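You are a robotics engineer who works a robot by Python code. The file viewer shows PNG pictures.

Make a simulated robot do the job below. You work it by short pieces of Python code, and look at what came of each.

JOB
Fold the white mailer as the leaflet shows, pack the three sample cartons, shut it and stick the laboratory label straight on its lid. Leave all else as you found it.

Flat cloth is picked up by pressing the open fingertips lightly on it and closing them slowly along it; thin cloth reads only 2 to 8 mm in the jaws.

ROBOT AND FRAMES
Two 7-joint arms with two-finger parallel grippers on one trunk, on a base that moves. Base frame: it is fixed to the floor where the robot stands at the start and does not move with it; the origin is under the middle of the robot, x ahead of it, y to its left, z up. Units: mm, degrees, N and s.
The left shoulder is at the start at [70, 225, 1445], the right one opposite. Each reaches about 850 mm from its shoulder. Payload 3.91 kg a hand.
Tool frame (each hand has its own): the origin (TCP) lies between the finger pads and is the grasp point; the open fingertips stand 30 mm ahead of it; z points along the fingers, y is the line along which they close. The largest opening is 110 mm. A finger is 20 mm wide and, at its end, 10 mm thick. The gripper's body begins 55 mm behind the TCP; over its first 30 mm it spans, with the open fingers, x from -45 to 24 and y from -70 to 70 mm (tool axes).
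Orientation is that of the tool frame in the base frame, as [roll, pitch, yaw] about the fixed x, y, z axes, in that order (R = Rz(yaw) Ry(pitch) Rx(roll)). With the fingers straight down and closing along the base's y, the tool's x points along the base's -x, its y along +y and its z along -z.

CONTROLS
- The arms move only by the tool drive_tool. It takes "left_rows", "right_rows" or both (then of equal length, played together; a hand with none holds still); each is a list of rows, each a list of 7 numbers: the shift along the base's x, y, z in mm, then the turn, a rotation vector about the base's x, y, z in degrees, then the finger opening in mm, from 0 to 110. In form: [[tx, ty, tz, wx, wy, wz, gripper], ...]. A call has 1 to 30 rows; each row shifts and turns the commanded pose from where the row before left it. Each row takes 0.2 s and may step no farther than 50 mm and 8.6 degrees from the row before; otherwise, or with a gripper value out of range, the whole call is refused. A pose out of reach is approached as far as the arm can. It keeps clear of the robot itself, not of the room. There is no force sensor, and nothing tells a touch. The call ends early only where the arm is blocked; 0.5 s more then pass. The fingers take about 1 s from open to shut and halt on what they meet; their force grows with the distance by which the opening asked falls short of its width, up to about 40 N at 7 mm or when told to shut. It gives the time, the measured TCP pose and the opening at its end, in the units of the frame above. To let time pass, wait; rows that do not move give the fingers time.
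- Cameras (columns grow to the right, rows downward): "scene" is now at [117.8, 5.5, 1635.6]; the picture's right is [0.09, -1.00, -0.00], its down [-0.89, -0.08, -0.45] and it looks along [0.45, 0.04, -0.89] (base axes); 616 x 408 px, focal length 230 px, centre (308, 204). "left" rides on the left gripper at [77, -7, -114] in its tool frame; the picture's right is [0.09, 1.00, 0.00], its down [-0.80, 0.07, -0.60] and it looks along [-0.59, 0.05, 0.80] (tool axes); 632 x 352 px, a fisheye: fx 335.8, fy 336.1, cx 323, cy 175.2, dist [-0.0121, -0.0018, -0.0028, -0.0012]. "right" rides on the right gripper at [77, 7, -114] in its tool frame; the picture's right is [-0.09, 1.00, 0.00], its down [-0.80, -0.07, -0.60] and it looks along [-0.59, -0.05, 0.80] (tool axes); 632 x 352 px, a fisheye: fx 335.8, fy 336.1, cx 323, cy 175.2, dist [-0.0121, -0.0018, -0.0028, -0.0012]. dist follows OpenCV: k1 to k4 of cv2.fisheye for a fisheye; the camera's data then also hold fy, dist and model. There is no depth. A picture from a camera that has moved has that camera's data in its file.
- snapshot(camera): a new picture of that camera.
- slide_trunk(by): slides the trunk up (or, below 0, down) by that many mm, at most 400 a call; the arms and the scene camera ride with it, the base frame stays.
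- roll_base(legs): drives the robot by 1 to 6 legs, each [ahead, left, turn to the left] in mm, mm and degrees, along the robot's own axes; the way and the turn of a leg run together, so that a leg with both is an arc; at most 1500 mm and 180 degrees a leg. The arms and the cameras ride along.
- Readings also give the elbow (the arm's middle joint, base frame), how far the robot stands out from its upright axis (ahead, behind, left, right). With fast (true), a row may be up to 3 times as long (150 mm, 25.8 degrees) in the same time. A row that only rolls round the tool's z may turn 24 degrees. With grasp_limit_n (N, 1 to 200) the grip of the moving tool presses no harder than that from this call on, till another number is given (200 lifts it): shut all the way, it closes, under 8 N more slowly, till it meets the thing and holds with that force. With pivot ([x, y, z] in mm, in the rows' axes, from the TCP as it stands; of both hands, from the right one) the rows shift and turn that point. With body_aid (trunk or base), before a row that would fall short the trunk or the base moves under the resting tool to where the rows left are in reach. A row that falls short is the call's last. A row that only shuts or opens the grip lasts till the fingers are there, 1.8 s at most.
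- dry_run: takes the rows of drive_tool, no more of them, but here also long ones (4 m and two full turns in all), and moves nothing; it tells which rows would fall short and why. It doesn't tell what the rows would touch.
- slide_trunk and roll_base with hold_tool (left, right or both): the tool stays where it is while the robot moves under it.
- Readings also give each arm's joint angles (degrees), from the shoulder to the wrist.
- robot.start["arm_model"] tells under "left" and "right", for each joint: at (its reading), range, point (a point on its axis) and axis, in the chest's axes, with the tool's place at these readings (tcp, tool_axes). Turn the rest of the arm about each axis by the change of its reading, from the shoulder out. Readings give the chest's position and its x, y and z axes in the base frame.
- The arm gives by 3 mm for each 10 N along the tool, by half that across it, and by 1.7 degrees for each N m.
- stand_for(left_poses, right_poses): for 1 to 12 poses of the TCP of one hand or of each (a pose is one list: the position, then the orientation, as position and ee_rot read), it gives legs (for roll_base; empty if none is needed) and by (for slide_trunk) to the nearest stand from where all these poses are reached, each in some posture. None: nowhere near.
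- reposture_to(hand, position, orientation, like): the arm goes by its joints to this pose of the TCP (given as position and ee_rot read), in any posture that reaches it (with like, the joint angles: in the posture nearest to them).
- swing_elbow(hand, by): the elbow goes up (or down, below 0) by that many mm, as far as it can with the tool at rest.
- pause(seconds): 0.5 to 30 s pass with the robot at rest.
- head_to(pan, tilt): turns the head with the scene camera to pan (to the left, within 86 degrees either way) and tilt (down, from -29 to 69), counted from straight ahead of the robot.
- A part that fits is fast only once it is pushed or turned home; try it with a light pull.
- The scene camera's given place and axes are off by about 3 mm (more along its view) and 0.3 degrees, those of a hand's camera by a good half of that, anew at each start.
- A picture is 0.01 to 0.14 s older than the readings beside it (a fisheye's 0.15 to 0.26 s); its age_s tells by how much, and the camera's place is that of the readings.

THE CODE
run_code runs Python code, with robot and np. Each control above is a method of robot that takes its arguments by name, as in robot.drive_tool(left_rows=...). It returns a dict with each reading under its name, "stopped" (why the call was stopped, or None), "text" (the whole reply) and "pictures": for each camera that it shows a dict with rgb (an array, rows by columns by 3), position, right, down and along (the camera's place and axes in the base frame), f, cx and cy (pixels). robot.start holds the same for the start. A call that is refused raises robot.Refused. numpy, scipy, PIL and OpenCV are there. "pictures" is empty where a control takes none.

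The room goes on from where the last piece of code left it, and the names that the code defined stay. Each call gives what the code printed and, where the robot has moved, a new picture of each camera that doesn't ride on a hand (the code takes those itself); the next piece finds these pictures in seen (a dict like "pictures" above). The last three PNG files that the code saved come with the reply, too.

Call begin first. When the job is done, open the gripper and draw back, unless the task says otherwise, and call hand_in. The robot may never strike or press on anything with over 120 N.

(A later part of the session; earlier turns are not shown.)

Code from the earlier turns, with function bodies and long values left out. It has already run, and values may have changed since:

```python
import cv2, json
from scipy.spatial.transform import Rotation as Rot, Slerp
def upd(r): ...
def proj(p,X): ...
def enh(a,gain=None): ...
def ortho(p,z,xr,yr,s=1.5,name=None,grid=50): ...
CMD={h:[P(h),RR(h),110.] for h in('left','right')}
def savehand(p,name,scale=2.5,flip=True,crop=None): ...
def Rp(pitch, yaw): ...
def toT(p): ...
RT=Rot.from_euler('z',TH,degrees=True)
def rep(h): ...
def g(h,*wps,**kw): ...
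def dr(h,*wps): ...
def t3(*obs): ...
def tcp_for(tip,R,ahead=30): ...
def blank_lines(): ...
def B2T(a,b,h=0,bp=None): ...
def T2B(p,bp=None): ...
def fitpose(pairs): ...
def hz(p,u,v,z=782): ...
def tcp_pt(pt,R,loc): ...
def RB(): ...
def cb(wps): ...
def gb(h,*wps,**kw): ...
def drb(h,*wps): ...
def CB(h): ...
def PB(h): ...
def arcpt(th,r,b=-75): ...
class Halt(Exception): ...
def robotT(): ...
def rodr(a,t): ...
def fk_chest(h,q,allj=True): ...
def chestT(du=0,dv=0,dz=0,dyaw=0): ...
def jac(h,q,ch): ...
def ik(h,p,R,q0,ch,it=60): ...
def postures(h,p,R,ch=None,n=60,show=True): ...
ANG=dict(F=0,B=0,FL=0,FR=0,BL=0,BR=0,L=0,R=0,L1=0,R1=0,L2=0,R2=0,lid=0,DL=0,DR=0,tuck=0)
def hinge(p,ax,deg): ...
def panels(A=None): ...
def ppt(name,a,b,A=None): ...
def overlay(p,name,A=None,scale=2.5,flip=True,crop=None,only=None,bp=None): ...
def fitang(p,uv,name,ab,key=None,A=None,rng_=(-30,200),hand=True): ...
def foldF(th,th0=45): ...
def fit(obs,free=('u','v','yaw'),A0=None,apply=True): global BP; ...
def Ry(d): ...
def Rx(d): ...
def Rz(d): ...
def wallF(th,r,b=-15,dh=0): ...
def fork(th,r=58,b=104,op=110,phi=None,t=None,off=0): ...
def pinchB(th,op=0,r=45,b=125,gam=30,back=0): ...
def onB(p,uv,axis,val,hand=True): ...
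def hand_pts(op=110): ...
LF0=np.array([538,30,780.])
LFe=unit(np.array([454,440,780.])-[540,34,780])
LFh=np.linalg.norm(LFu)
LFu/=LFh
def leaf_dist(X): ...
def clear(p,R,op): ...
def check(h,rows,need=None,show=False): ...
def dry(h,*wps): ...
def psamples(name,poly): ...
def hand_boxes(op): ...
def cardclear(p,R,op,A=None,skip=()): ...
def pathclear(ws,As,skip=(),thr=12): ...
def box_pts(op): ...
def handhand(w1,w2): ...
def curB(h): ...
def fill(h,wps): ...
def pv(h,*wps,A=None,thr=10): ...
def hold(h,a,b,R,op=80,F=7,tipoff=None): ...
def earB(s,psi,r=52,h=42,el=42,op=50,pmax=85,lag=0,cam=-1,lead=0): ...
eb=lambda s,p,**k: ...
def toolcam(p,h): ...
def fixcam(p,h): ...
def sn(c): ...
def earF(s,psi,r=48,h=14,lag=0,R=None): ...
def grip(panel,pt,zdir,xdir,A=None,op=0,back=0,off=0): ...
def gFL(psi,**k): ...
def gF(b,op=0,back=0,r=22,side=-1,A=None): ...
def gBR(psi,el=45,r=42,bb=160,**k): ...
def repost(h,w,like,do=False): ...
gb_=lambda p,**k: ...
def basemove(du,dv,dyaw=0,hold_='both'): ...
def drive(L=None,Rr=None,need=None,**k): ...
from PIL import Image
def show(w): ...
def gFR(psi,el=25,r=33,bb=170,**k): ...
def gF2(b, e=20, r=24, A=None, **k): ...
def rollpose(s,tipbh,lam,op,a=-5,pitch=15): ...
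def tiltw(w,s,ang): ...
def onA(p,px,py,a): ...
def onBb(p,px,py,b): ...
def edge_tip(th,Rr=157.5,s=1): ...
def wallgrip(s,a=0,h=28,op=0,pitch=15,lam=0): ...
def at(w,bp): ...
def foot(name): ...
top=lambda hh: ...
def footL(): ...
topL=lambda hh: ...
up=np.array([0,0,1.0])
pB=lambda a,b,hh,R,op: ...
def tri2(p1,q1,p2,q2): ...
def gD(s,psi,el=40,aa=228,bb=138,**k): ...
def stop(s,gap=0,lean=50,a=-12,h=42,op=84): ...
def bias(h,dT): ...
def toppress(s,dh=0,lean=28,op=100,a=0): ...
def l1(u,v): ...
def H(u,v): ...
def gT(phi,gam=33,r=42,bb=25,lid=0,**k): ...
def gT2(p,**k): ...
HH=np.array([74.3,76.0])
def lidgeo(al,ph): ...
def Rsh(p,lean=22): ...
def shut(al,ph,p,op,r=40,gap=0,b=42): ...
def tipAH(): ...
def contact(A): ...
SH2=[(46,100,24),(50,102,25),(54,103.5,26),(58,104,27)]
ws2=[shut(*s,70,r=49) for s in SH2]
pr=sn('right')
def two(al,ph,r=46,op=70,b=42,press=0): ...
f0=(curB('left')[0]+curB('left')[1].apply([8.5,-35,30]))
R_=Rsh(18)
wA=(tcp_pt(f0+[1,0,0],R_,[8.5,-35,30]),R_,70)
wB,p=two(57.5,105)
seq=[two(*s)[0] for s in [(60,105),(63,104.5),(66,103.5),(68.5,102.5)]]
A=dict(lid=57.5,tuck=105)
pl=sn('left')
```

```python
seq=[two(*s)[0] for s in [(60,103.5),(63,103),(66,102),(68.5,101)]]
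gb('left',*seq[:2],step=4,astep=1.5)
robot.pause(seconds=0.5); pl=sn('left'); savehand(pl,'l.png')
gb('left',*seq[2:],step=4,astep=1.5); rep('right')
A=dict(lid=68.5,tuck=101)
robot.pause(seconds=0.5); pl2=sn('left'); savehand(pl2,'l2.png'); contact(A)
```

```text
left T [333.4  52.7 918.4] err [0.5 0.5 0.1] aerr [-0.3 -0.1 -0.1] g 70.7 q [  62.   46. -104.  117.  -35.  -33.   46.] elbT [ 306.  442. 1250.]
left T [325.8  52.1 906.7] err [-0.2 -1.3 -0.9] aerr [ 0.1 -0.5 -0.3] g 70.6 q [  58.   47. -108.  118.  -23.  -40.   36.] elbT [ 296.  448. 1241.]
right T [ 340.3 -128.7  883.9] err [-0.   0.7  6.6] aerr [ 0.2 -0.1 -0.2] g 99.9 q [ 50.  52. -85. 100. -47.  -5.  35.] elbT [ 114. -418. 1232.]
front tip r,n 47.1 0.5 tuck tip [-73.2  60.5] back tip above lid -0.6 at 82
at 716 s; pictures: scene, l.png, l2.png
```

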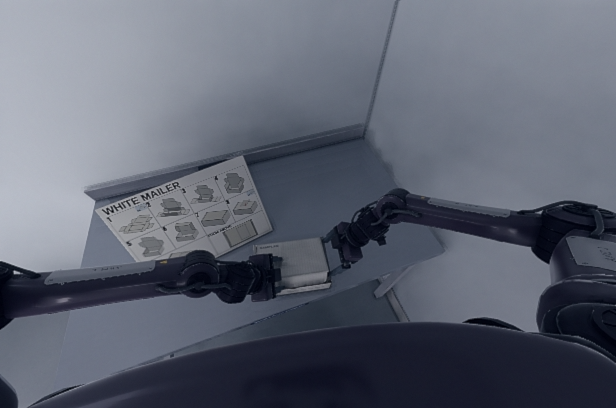

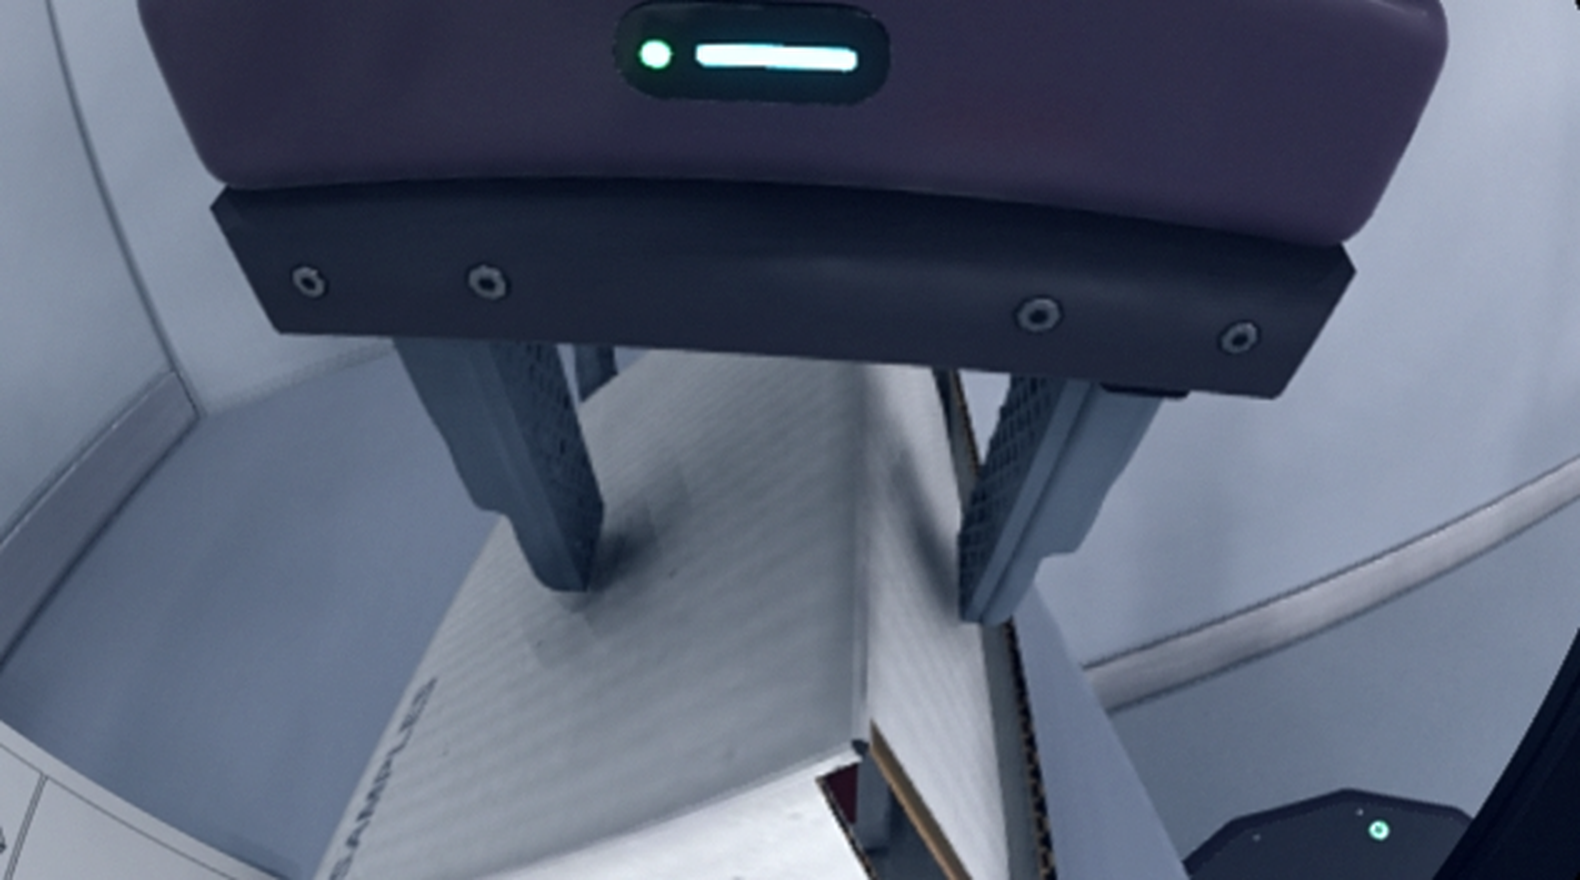

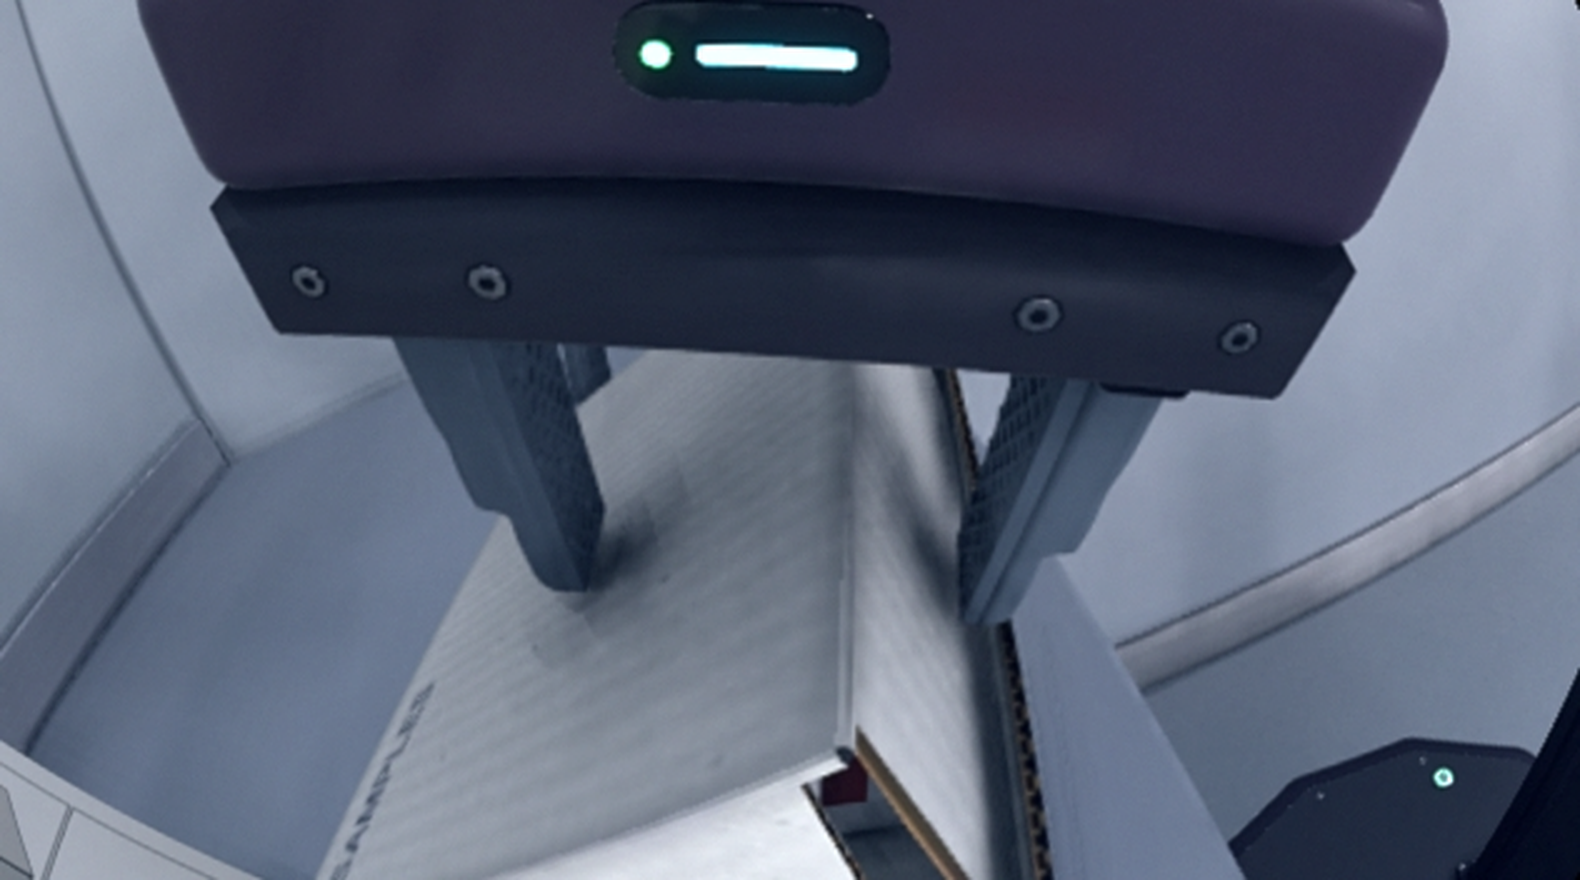

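```python
def onlid(al,s,p,op=70,b=42,gap=0):
    a=np.radians(al); P=HH+s*np.array([-np.sin(a),np.cos(a)])+(1.3+gap)*np.array([np.cos(a),np.sin(a)]); R=Rsh(p)
    return (tcp_pt(np.array([P[0],b,P[1]]),R,[8.5,op/2,30]),R,op)
seq=[onlid(68.5,84,14),onlid(69,92,9),onlid(70,102,6),onlid(72,112,5)]+[onlid(a,115,5) for a in (75,78,81,84)]
As_=[dict(lid=a,tuck=100) for a in (68.5,69,70,72,75,78,81,84)]
pathclear(seq,As_,thr=8); drb('left',*seq,onlid(91,115,5))
gb('left',*seq,step=5,astep=2); rep('right')
robot.pause(seconds=0.5); pl=sn('left'); savehand(pl,'l.png')
gb('left',onlid(87,115,5),onlid(90,115,5),step=3); rep('right')
robot.pause(seconds=0.5); pl2=sn('left'); overlay(pl2,'l2.png',dict(lid=90,tuck=88)); pr=sn('right'); savehand(pr,'r.png')
```

```text
{('f+', 'lid'): (0, 0), ('f-', 'tuck'): (3, 0)}
left {'wall': 614, 'back': 544, 'leaf': 187, 'table': 145, 'tips': 71}
every row is in reach 
left T [294.9  57.7 899.3] err [ 0.  -1.2 -0.8] aerr [-0.  -0.6 -0.3] g 70.2 q [  59.   44. -104.  115.  -40.  -28.   51.] elbT [ 304.  439. 1240.]
right T [ 340.8 -128.9  884.2] err [0.4 0.6 6.9] aerr [ 0.2  0.4 -0.1] g 100.1 q [ 50.  52. -86.  99. -47.  -5.  35.] elbT [ 115. -415. 1232.]
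left T [293.5  57.4 886.9] err [-0.6 -1.7 -1.2] aerr [ 0.  -0.4 -0.2] g 70.2 q [  59.   44. -106.  114.  -37.  -28.   50.] elbT [ 308.  435. 1236.]
right T [ 340.8 -129.   884.1] err [0.4 0.5 6.8] aerr [ 0.2  0.4 -0.1] g 100.1 q [ 50.  52. -85.  99. -47.  -5.  35.] elbT [ 117. -417. 1233.]
at 723 s; pictures: scene, l.png, l2.png, r.png
```

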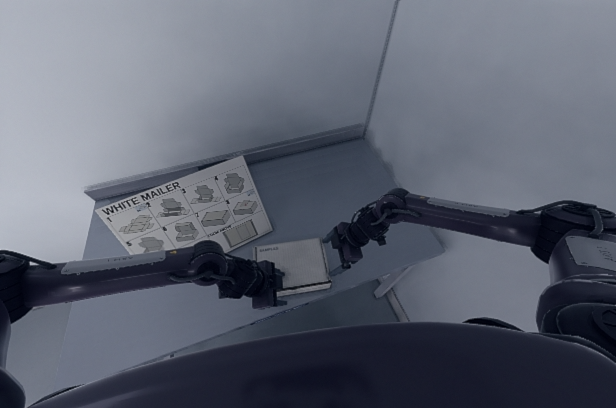

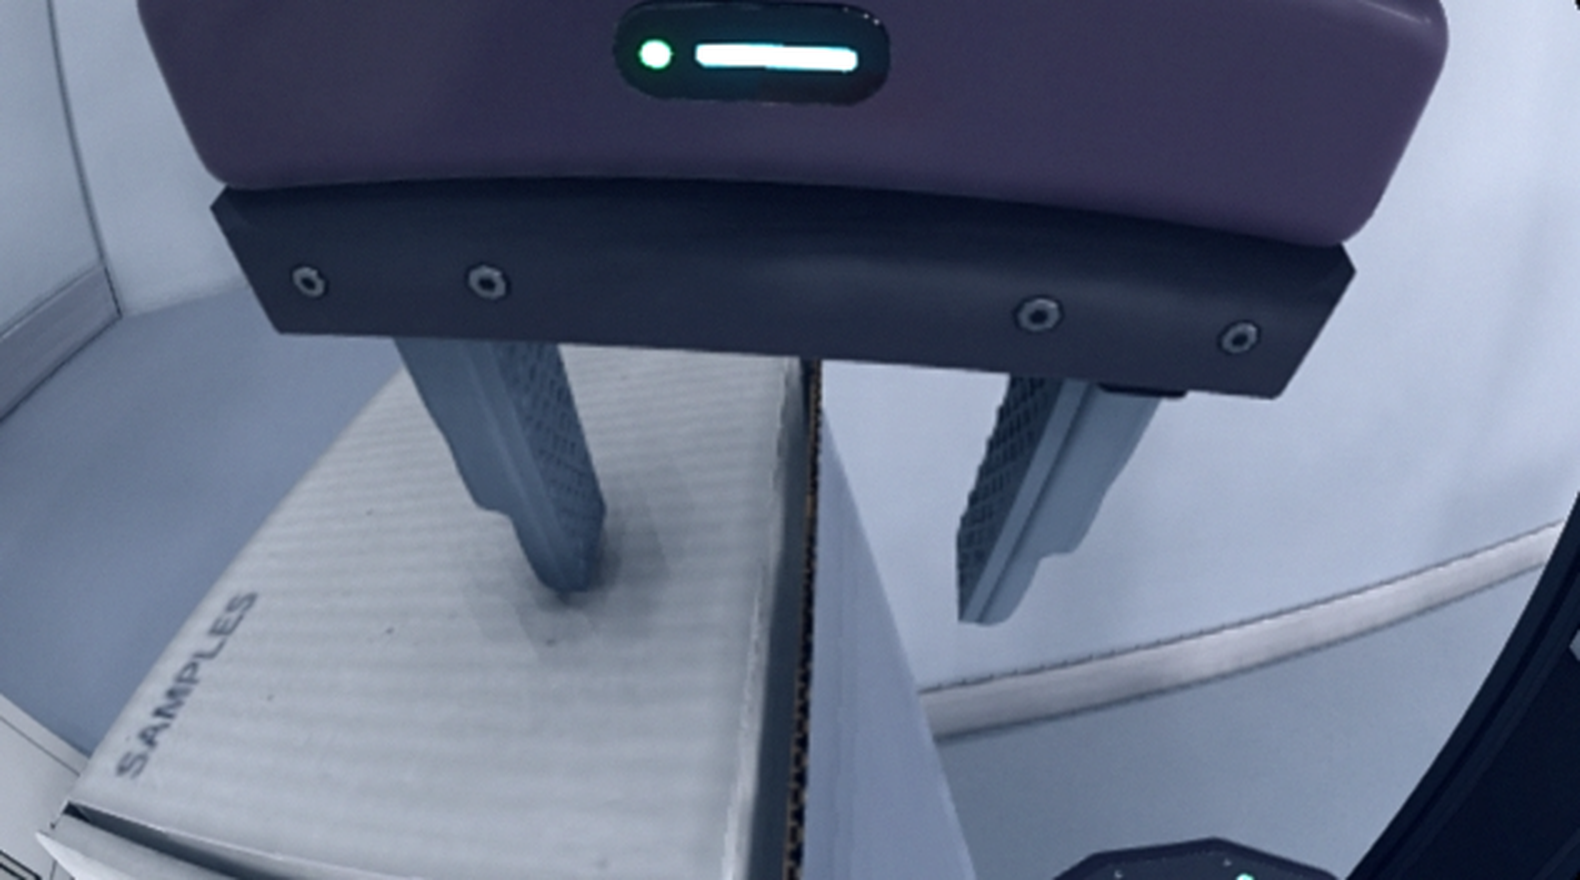

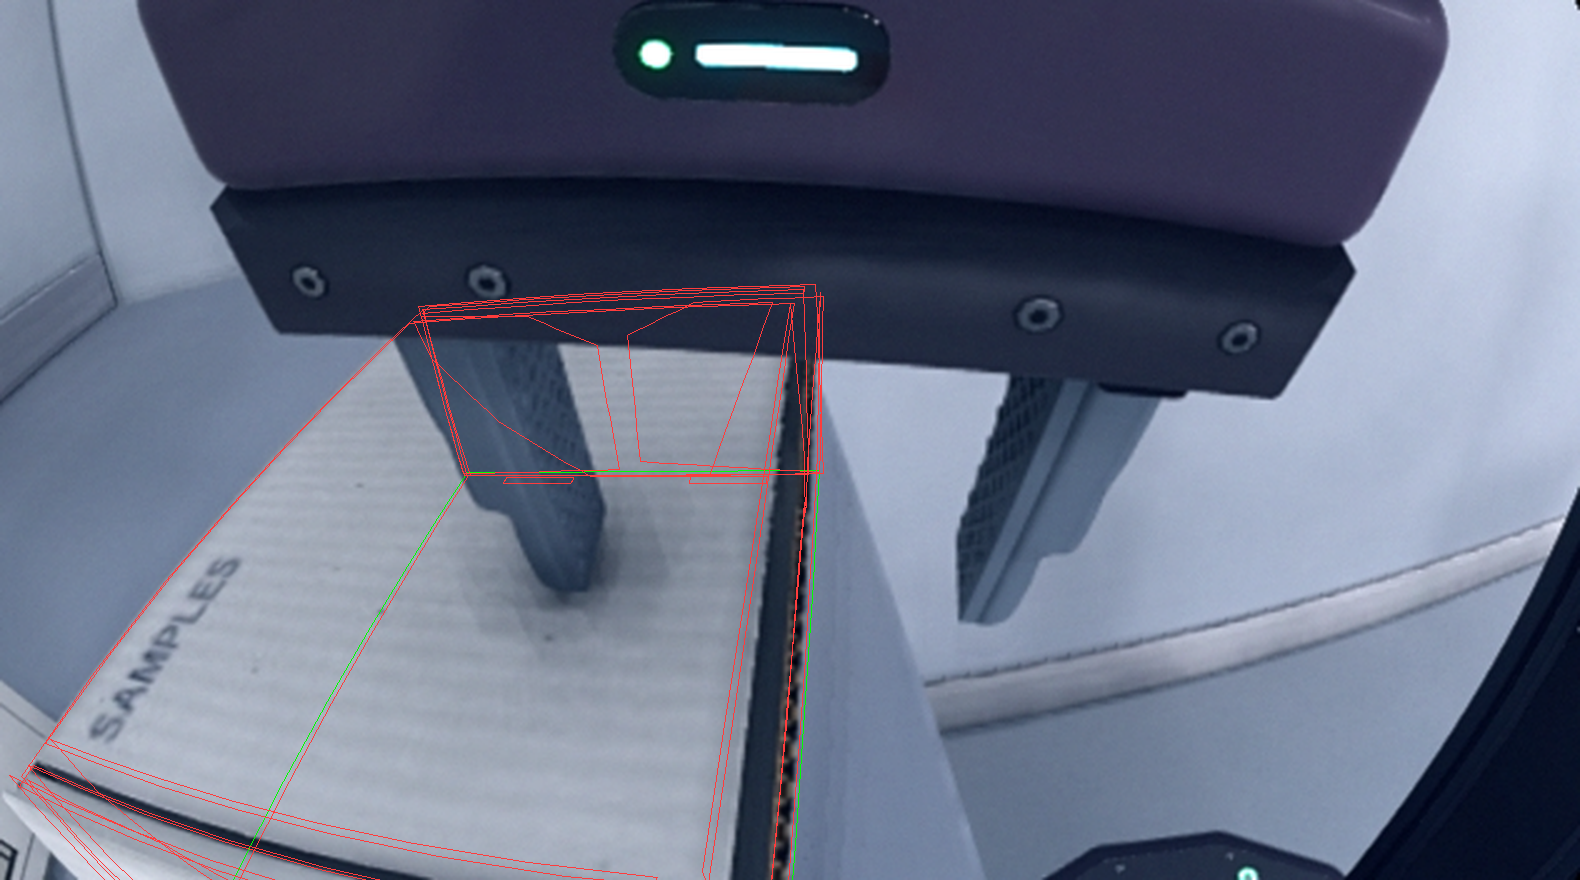

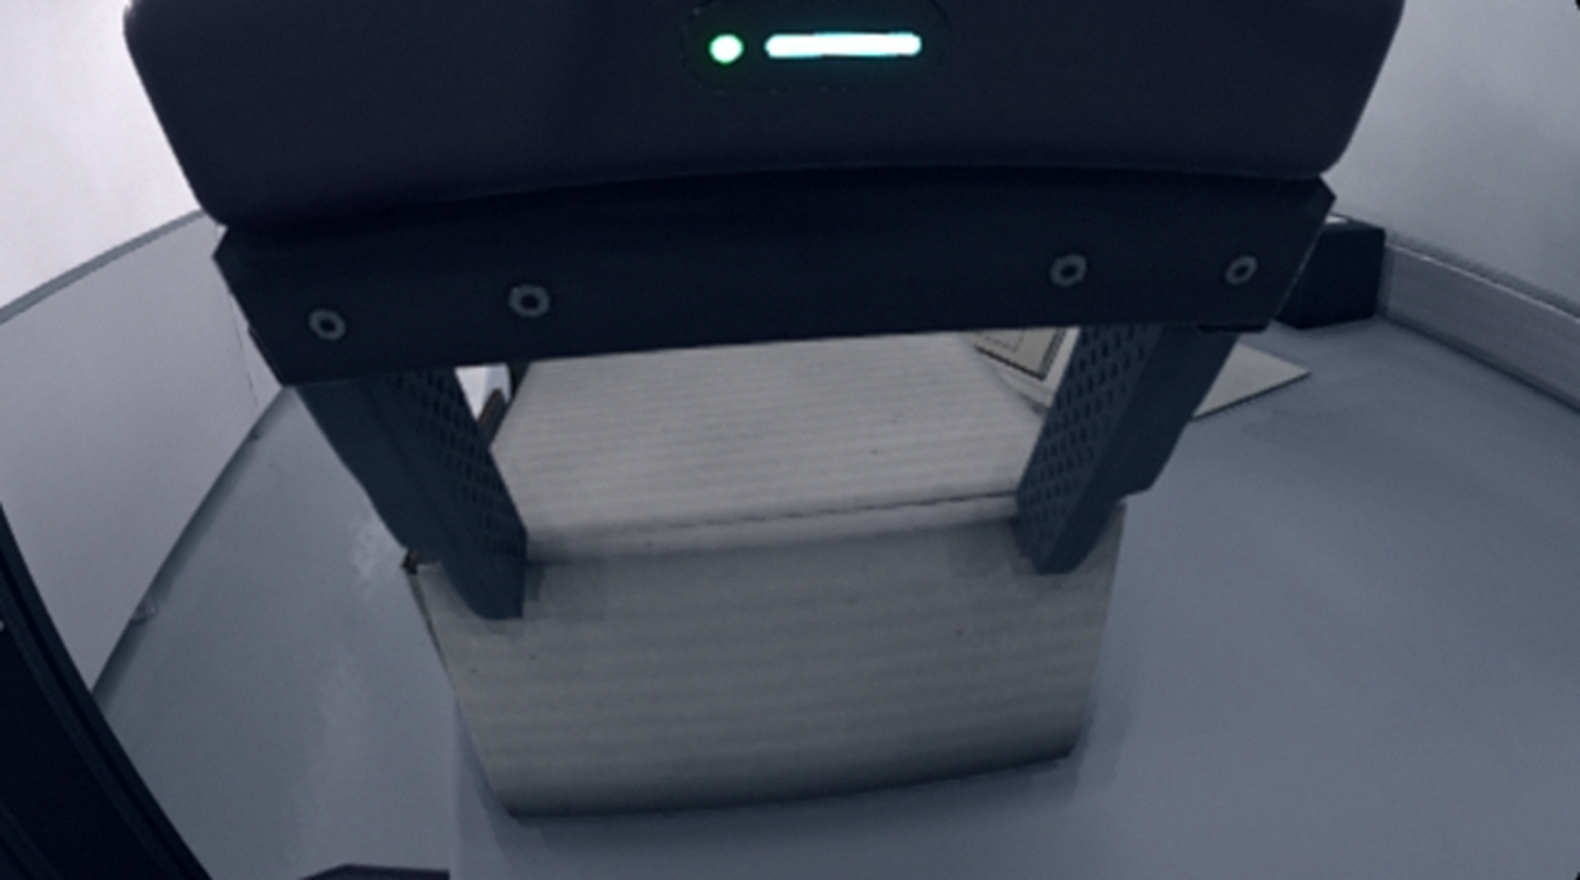

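```python
for a in (91,92,93,94): gb('left',onlid(a,115,5),step=1.5)
robot.pause(seconds=0.5); pr=sn('right'); savehand(pr,'r.png')
gb('left',onlid(90,115,5),onlid(90,115,5,gap=12),step=2); gb('left',onlid(90,115,5,gap=45),step=15)
robot.pause(seconds=3); pr2=sn('right'); savehand(pr2,'r2.png'); pl=sn('left'); overlay(pl,'l.png',dict(lid=90,tuck=88))
```

```text
left T [294.   59.4 884.5] err [-0.1  0.4 -1.6] aerr [-0.2 -0.4 -0.2] g 70.2 q [  59.   44. -106.  114.  -37.  -28.   49.] elbT [ 306.  434. 1236.]
left T [294.1  59.6 884. ] err [-0.1  0.6 -0.1] aerr [-0.2 -0.6 -0.3] g 69.9 q [  59.   44. -106.  114.  -37.  -28.   49.] elbT [ 303.  434. 1238.]
left T [293.4  59.  884.1] err [-0.8  0.   2. ] aerr [-0.3 -0.9 -0.2] g 69.8 q [  58.   44. -106.  114.  -36.  -28.   49.] elbT [ 305.  434. 1238.]
left T [293.1  59.1 883.7] err [-1.2  0.1  3.6] aerr [-0.5 -1.2 -0.4] g 69.9 q [  58.   44. -106.  114.  -36.  -28.   48.] elbT [ 304.  434. 1234.]
left T [294.2  58.3 899. ] err [ 0.1 -0.8 -1.1] aerr [-0.1 -0.5 -0.2] g 70.0 q [  60.   45. -105.  116.  -40.  -28.   52.] elbT [ 304.  435. 1240.]
left T [293.9  57.6 930.8] err [-0.2 -1.5 -2.3] aerr [-0.1 -0.5 -0.2] g 70.0 q [  62.   46. -102.  121.  -46.  -28.   57.] elbT [ 308.  439. 1253.]
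at 734 s; pictures: scene, r.png, r2.png, l.png
```

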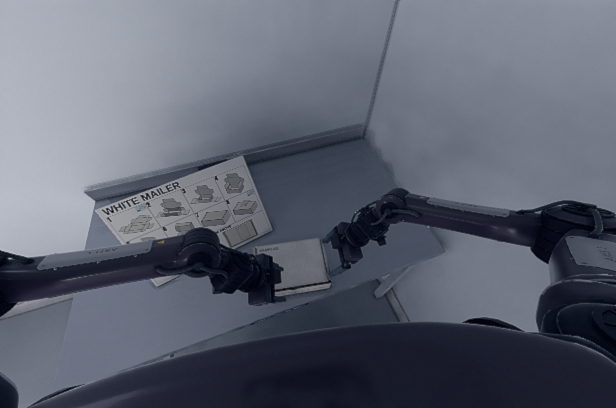

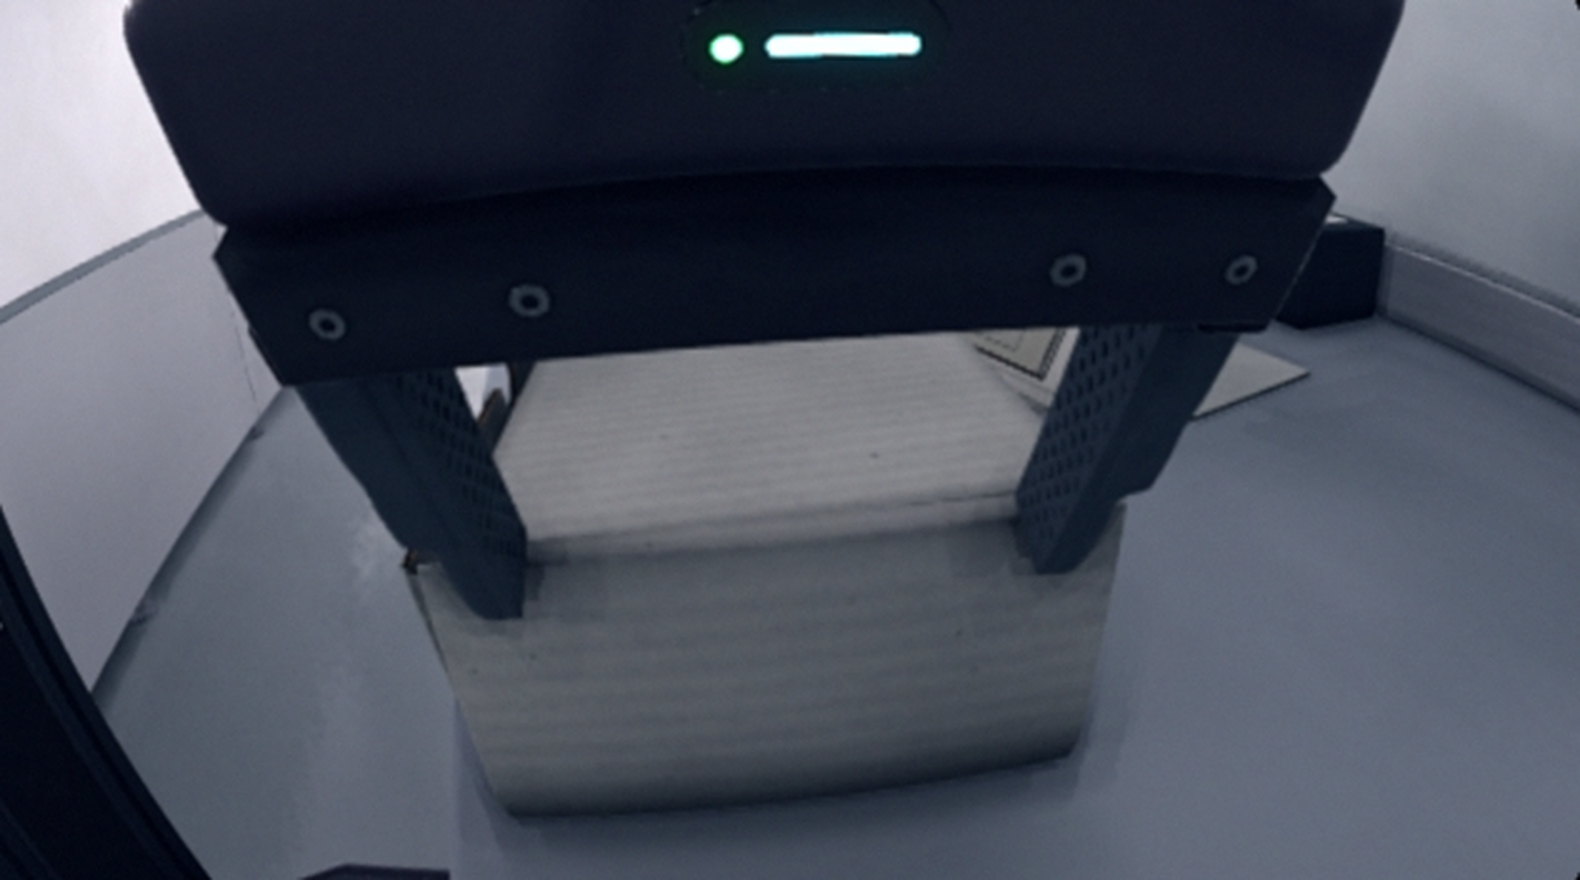

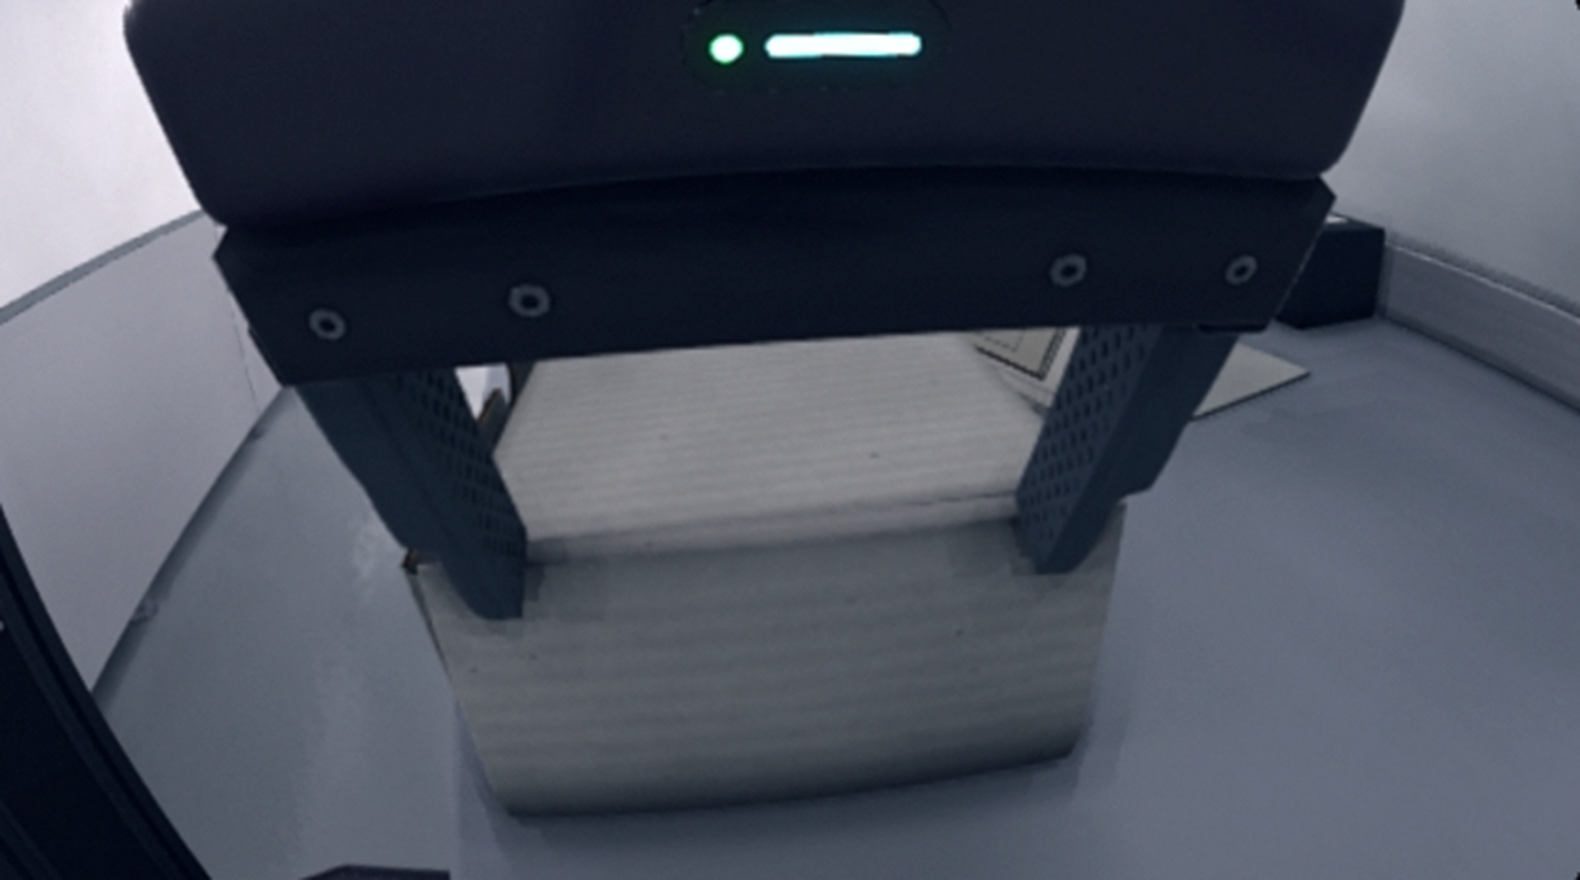

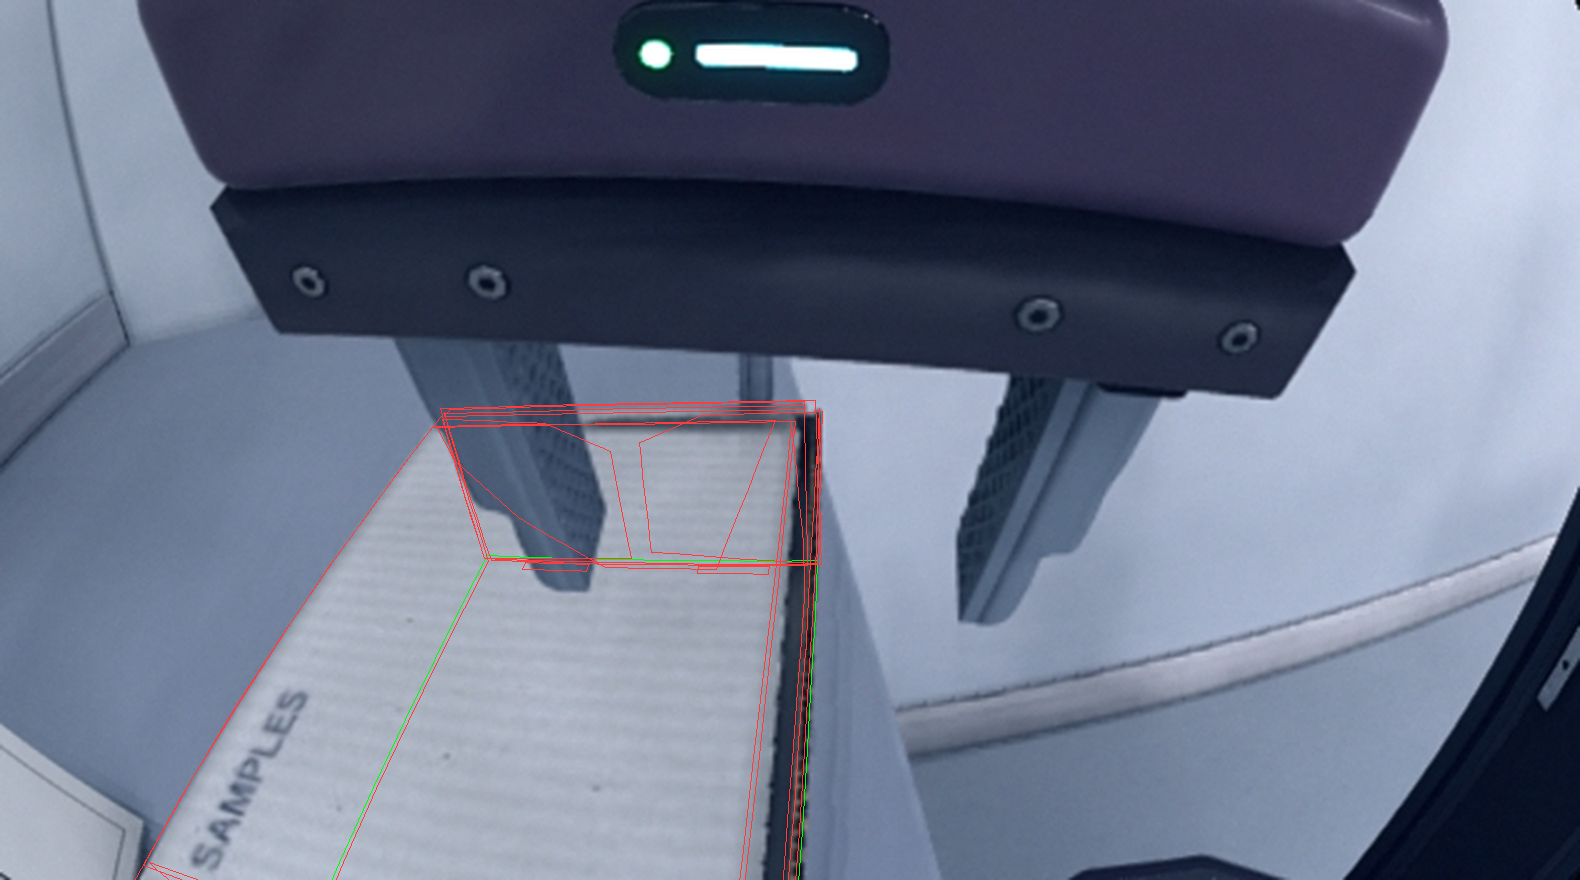

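```python
import datetime, inspect
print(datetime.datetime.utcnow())
ANG.update(lid=91, tuck=88)
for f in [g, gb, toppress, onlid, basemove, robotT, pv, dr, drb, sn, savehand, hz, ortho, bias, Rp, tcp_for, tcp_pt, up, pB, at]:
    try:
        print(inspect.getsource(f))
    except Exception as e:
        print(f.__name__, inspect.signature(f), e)
print(rep('left'), rep('right'))
```

```text
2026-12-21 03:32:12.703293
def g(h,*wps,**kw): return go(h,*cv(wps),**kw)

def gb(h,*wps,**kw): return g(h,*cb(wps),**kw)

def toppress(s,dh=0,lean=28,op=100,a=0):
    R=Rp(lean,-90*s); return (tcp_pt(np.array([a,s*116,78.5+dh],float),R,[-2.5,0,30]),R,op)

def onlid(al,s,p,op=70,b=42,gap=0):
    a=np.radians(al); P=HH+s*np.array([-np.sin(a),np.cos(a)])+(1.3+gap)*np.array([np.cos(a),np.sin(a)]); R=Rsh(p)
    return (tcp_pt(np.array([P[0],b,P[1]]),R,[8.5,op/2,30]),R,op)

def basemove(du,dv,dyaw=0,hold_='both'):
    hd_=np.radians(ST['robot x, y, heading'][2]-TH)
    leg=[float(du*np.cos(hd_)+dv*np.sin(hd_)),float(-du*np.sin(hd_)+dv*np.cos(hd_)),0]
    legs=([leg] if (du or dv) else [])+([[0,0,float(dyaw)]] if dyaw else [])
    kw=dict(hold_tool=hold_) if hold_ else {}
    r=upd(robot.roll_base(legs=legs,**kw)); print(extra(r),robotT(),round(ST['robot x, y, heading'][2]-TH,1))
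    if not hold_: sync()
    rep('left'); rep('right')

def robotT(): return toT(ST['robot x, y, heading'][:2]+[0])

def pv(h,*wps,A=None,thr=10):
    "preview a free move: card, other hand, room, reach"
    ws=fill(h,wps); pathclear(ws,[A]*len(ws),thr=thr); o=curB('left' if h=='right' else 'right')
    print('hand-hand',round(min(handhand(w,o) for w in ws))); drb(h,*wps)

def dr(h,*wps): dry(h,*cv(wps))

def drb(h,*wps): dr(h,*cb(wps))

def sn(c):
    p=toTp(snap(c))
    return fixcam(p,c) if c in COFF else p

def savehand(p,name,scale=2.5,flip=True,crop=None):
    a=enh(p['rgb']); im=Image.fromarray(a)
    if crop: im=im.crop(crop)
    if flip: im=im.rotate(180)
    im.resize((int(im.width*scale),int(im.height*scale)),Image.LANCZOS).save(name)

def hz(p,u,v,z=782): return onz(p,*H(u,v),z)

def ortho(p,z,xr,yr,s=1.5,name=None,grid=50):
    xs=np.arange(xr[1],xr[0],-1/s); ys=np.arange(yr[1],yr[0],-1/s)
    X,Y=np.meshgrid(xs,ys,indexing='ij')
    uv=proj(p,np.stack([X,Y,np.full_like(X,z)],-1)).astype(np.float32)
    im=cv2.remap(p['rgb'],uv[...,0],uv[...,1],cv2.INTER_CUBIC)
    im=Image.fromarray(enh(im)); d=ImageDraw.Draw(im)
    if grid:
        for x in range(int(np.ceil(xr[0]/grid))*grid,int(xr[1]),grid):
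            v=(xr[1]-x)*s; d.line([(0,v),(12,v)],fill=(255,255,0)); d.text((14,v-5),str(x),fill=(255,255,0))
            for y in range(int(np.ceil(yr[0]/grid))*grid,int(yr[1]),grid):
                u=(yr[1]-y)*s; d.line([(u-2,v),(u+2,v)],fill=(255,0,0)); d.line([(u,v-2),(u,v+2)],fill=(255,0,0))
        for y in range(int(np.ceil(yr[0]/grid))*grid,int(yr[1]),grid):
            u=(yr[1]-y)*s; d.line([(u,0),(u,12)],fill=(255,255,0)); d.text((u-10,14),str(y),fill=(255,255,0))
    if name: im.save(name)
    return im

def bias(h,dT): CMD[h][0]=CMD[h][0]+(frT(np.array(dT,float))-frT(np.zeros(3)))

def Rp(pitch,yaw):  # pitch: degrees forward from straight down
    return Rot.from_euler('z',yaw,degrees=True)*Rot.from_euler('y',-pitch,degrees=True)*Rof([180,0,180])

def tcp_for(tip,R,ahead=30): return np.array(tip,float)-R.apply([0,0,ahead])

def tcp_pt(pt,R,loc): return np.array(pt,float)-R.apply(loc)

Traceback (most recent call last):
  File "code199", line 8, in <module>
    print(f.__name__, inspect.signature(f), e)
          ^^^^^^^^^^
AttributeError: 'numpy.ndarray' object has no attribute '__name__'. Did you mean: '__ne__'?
at 734 s; pictures: none, as the robot has not moved
```

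```python
print(up)
rep('left'); rep('right')
gb('right', toppress(-1,0), step=3)
gb('right', toppress(-1,40), step=10)
rep('right')
```

```text
[0. 0. 1.]
left T [293.9  57.6 930.8] err [-0.2 -1.5 -2.3] aerr [-0.1 -0.5 -0.2] g 70.0 q [  62.   46. -102.  121.  -46.  -28.   57.] elbT [ 308.  439. 1253.]
right T [ 340.7 -128.9  884.1] err [0.3 0.6 6.8] aerr [ 0.2  0.4 -0.2] g 100.1 q [ 50.  52. -85.  99. -47.  -5.  35.] elbT [ 114. -416. 1235.]
right T [ 342.1 -129.5  889.7] err [ 1.7 -0.1  2.9] aerr [-0.4  0.5 -0.2] g 100.3 q [ 50.  53. -85. 100. -48.  -5.  36.] elbT [ 114. -415. 1236.]
right T [ 342.4 -128.2  929.2] err [2.  1.3 2.4] aerr [-0.4  0.5 -0.2] g 100.3 q [ 53.  55. -82. 106. -53.  -5.  40.] elbT [ 110. -425. 1252.]
right T [ 342.4 -128.2  929.2] err [2.  1.3 2.4] aerr [-0.4  0.5 -0.2] g 100.3 q [ 53.  55. -82. 106. -53.  -5.  40.] elbT [ 110. -425. 1252.]
at 736 s; pictures: scene
```

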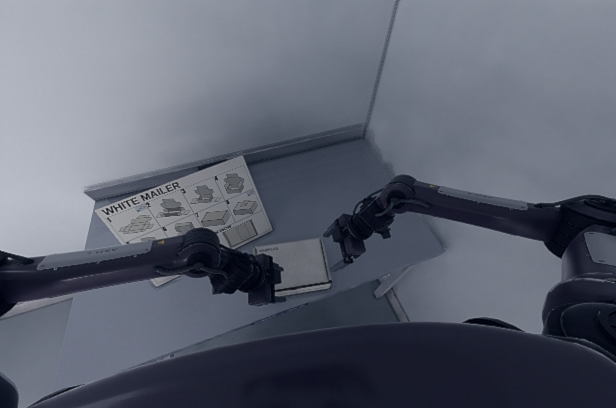

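```python
def curT(h): return (toT(CMD[h][0]),RT.inv()*CMD[h][1],CMD[h][2])
def pvT(h,*wps,n=12):
    w0=curT(h); ws=[]
    for w in wps:
        p1=w0[0] if w[0] is None else np.array(w[0],float); R1=w0[1] if len(w)<2 or w[1] is None else w[1]; o1=w0[2] if len(w)<3 or w[2] is None else w[2]
        rv=(R1*w0[1].inv()).as_rotvec()
        for t in np.linspace(0,1,n)[1:]: ws.append((w0[0]+t*(p1-w0[0]),Rot.from_rotvec(rv*t)*w0[1],w0[2]+t*(o1-w0[2])))
        w0=(p1,R1,o1)
    cs=[clear(*w) for w in ws]; print({k:round(min(c[k] for c in cs)) for k in cs[0]})
    # shut box clearance
    m=999
    for w in ws:
        Q,nf=hand_pts(w[2]); X=np.array([T2B(x) for x in w[0]+w[1].apply(Q)])
        d=np.maximum(0,np.abs(X-[0,0,39])-[78,118,40]); m=min(m,np.linalg.norm(d,axis=1).min())
    o=curT('left' if h=='right' else 'right')
    print('box',round(m),'hand-hand',round(min(handhand(w,o) for w in ws))); dr(h,*wps)
    return ws
print(curT('left')[1].as_matrix().round(2))
WL=[((294,58,970),None,70),((300,330,980),Rp(30,-100),70)]
pvT('left',*WL)
WR=[((342,-128,970),None,100),((470,-10,990),Rp(20,25),40)]
pvT('right',*WR);
```

```text
[[ 0.2  1.   0. ]
 [ 0.9 -0.2 -0.4]
 [-0.4  0.1 -0.9]]
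{'wall': 617, 'back': 552, 'leaf': 192, 'table': 196, 'tips': 122}
box 46 hand-hand 135
left {'wall': 617, 'back': 552, 'leaf': 192, 'table': 229, 'tips': 155}
every row is in reach 
{'wall': 292, 'back': 414, 'leaf': 141, 'table': 189, 'tips': 120}
box 39 hand-hand 47
right {'wall': 293, 'back': 414, 'leaf': 141, 'table': 228, 'tips': 159}
every row is in reach
at 736 s; pictures: scene
```

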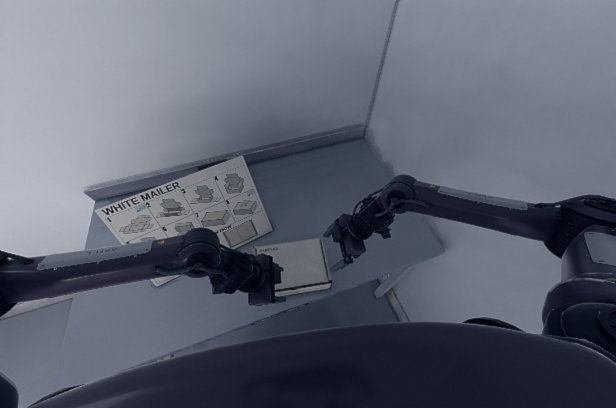

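```python
g('left',*WL); g('right',*WR); upd(robot.pause(seconds=0.5))
pr=sn('right'); savehand(pr,'r.png',flip=False)
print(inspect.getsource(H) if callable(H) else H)
```

```text
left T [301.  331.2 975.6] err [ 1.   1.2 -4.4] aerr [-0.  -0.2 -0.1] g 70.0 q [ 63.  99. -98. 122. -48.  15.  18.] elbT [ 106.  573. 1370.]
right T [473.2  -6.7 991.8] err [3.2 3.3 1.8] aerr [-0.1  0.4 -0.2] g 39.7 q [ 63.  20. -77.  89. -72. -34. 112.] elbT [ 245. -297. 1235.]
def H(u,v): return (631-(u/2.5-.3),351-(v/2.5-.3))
at 741 s; pictures: scene, r.png
```

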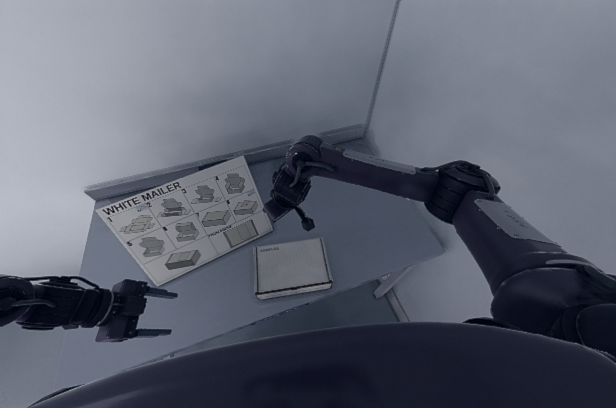

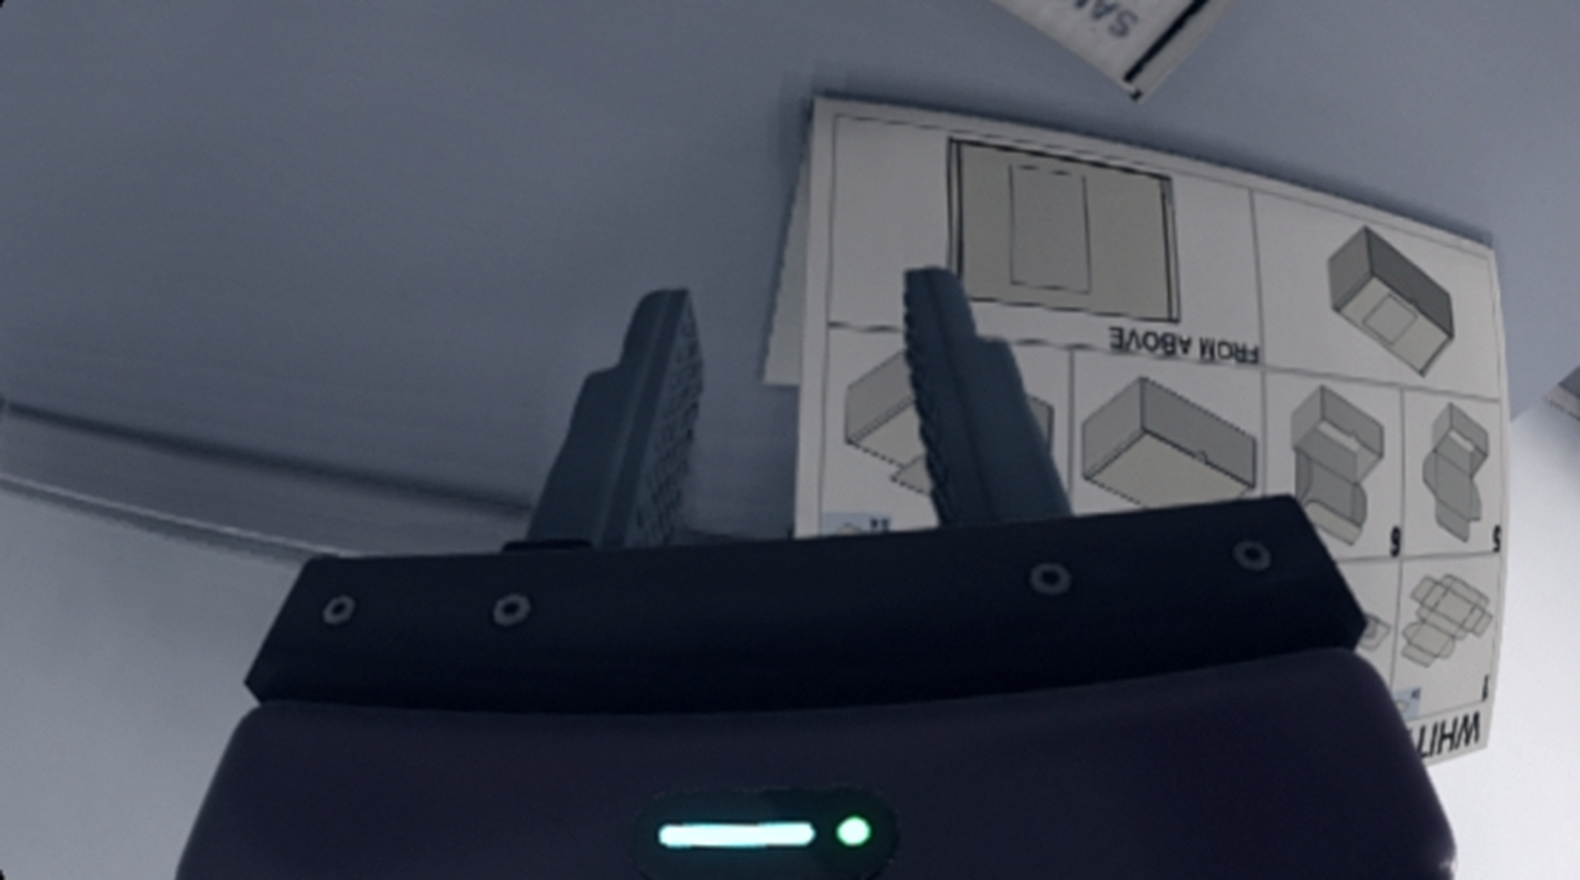

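```python
print(LF0,LFe,LFu,LFh)
def leafimg(p,sr,tr,s,name):
    ss=np.arange(sr[1],sr[0],-1/s); ts=np.arange(tr[1],tr[0],-1/s)
    Tt,Ss=np.meshgrid(ts,ss,indexing='ij')
    X=LF0+Ss[...,None]*LFe+Tt[...,None]*LFu
    uv=proj(p,X).astype(np.float32); im=cv2.remap(p['rgb'],uv[...,0],uv[...,1],cv2.INTER_CUBIC)
    Image.fromarray(enh(im)).save(name)
leafimg(pr,(-10,430),(-10,190),3.5,'o.png')
```

```text
[538.  30. 780.] [-0.2  1.   0. ] [0.5 0.1 0.9] 301.61235791265494
at 741 s; pictures: o.png
```

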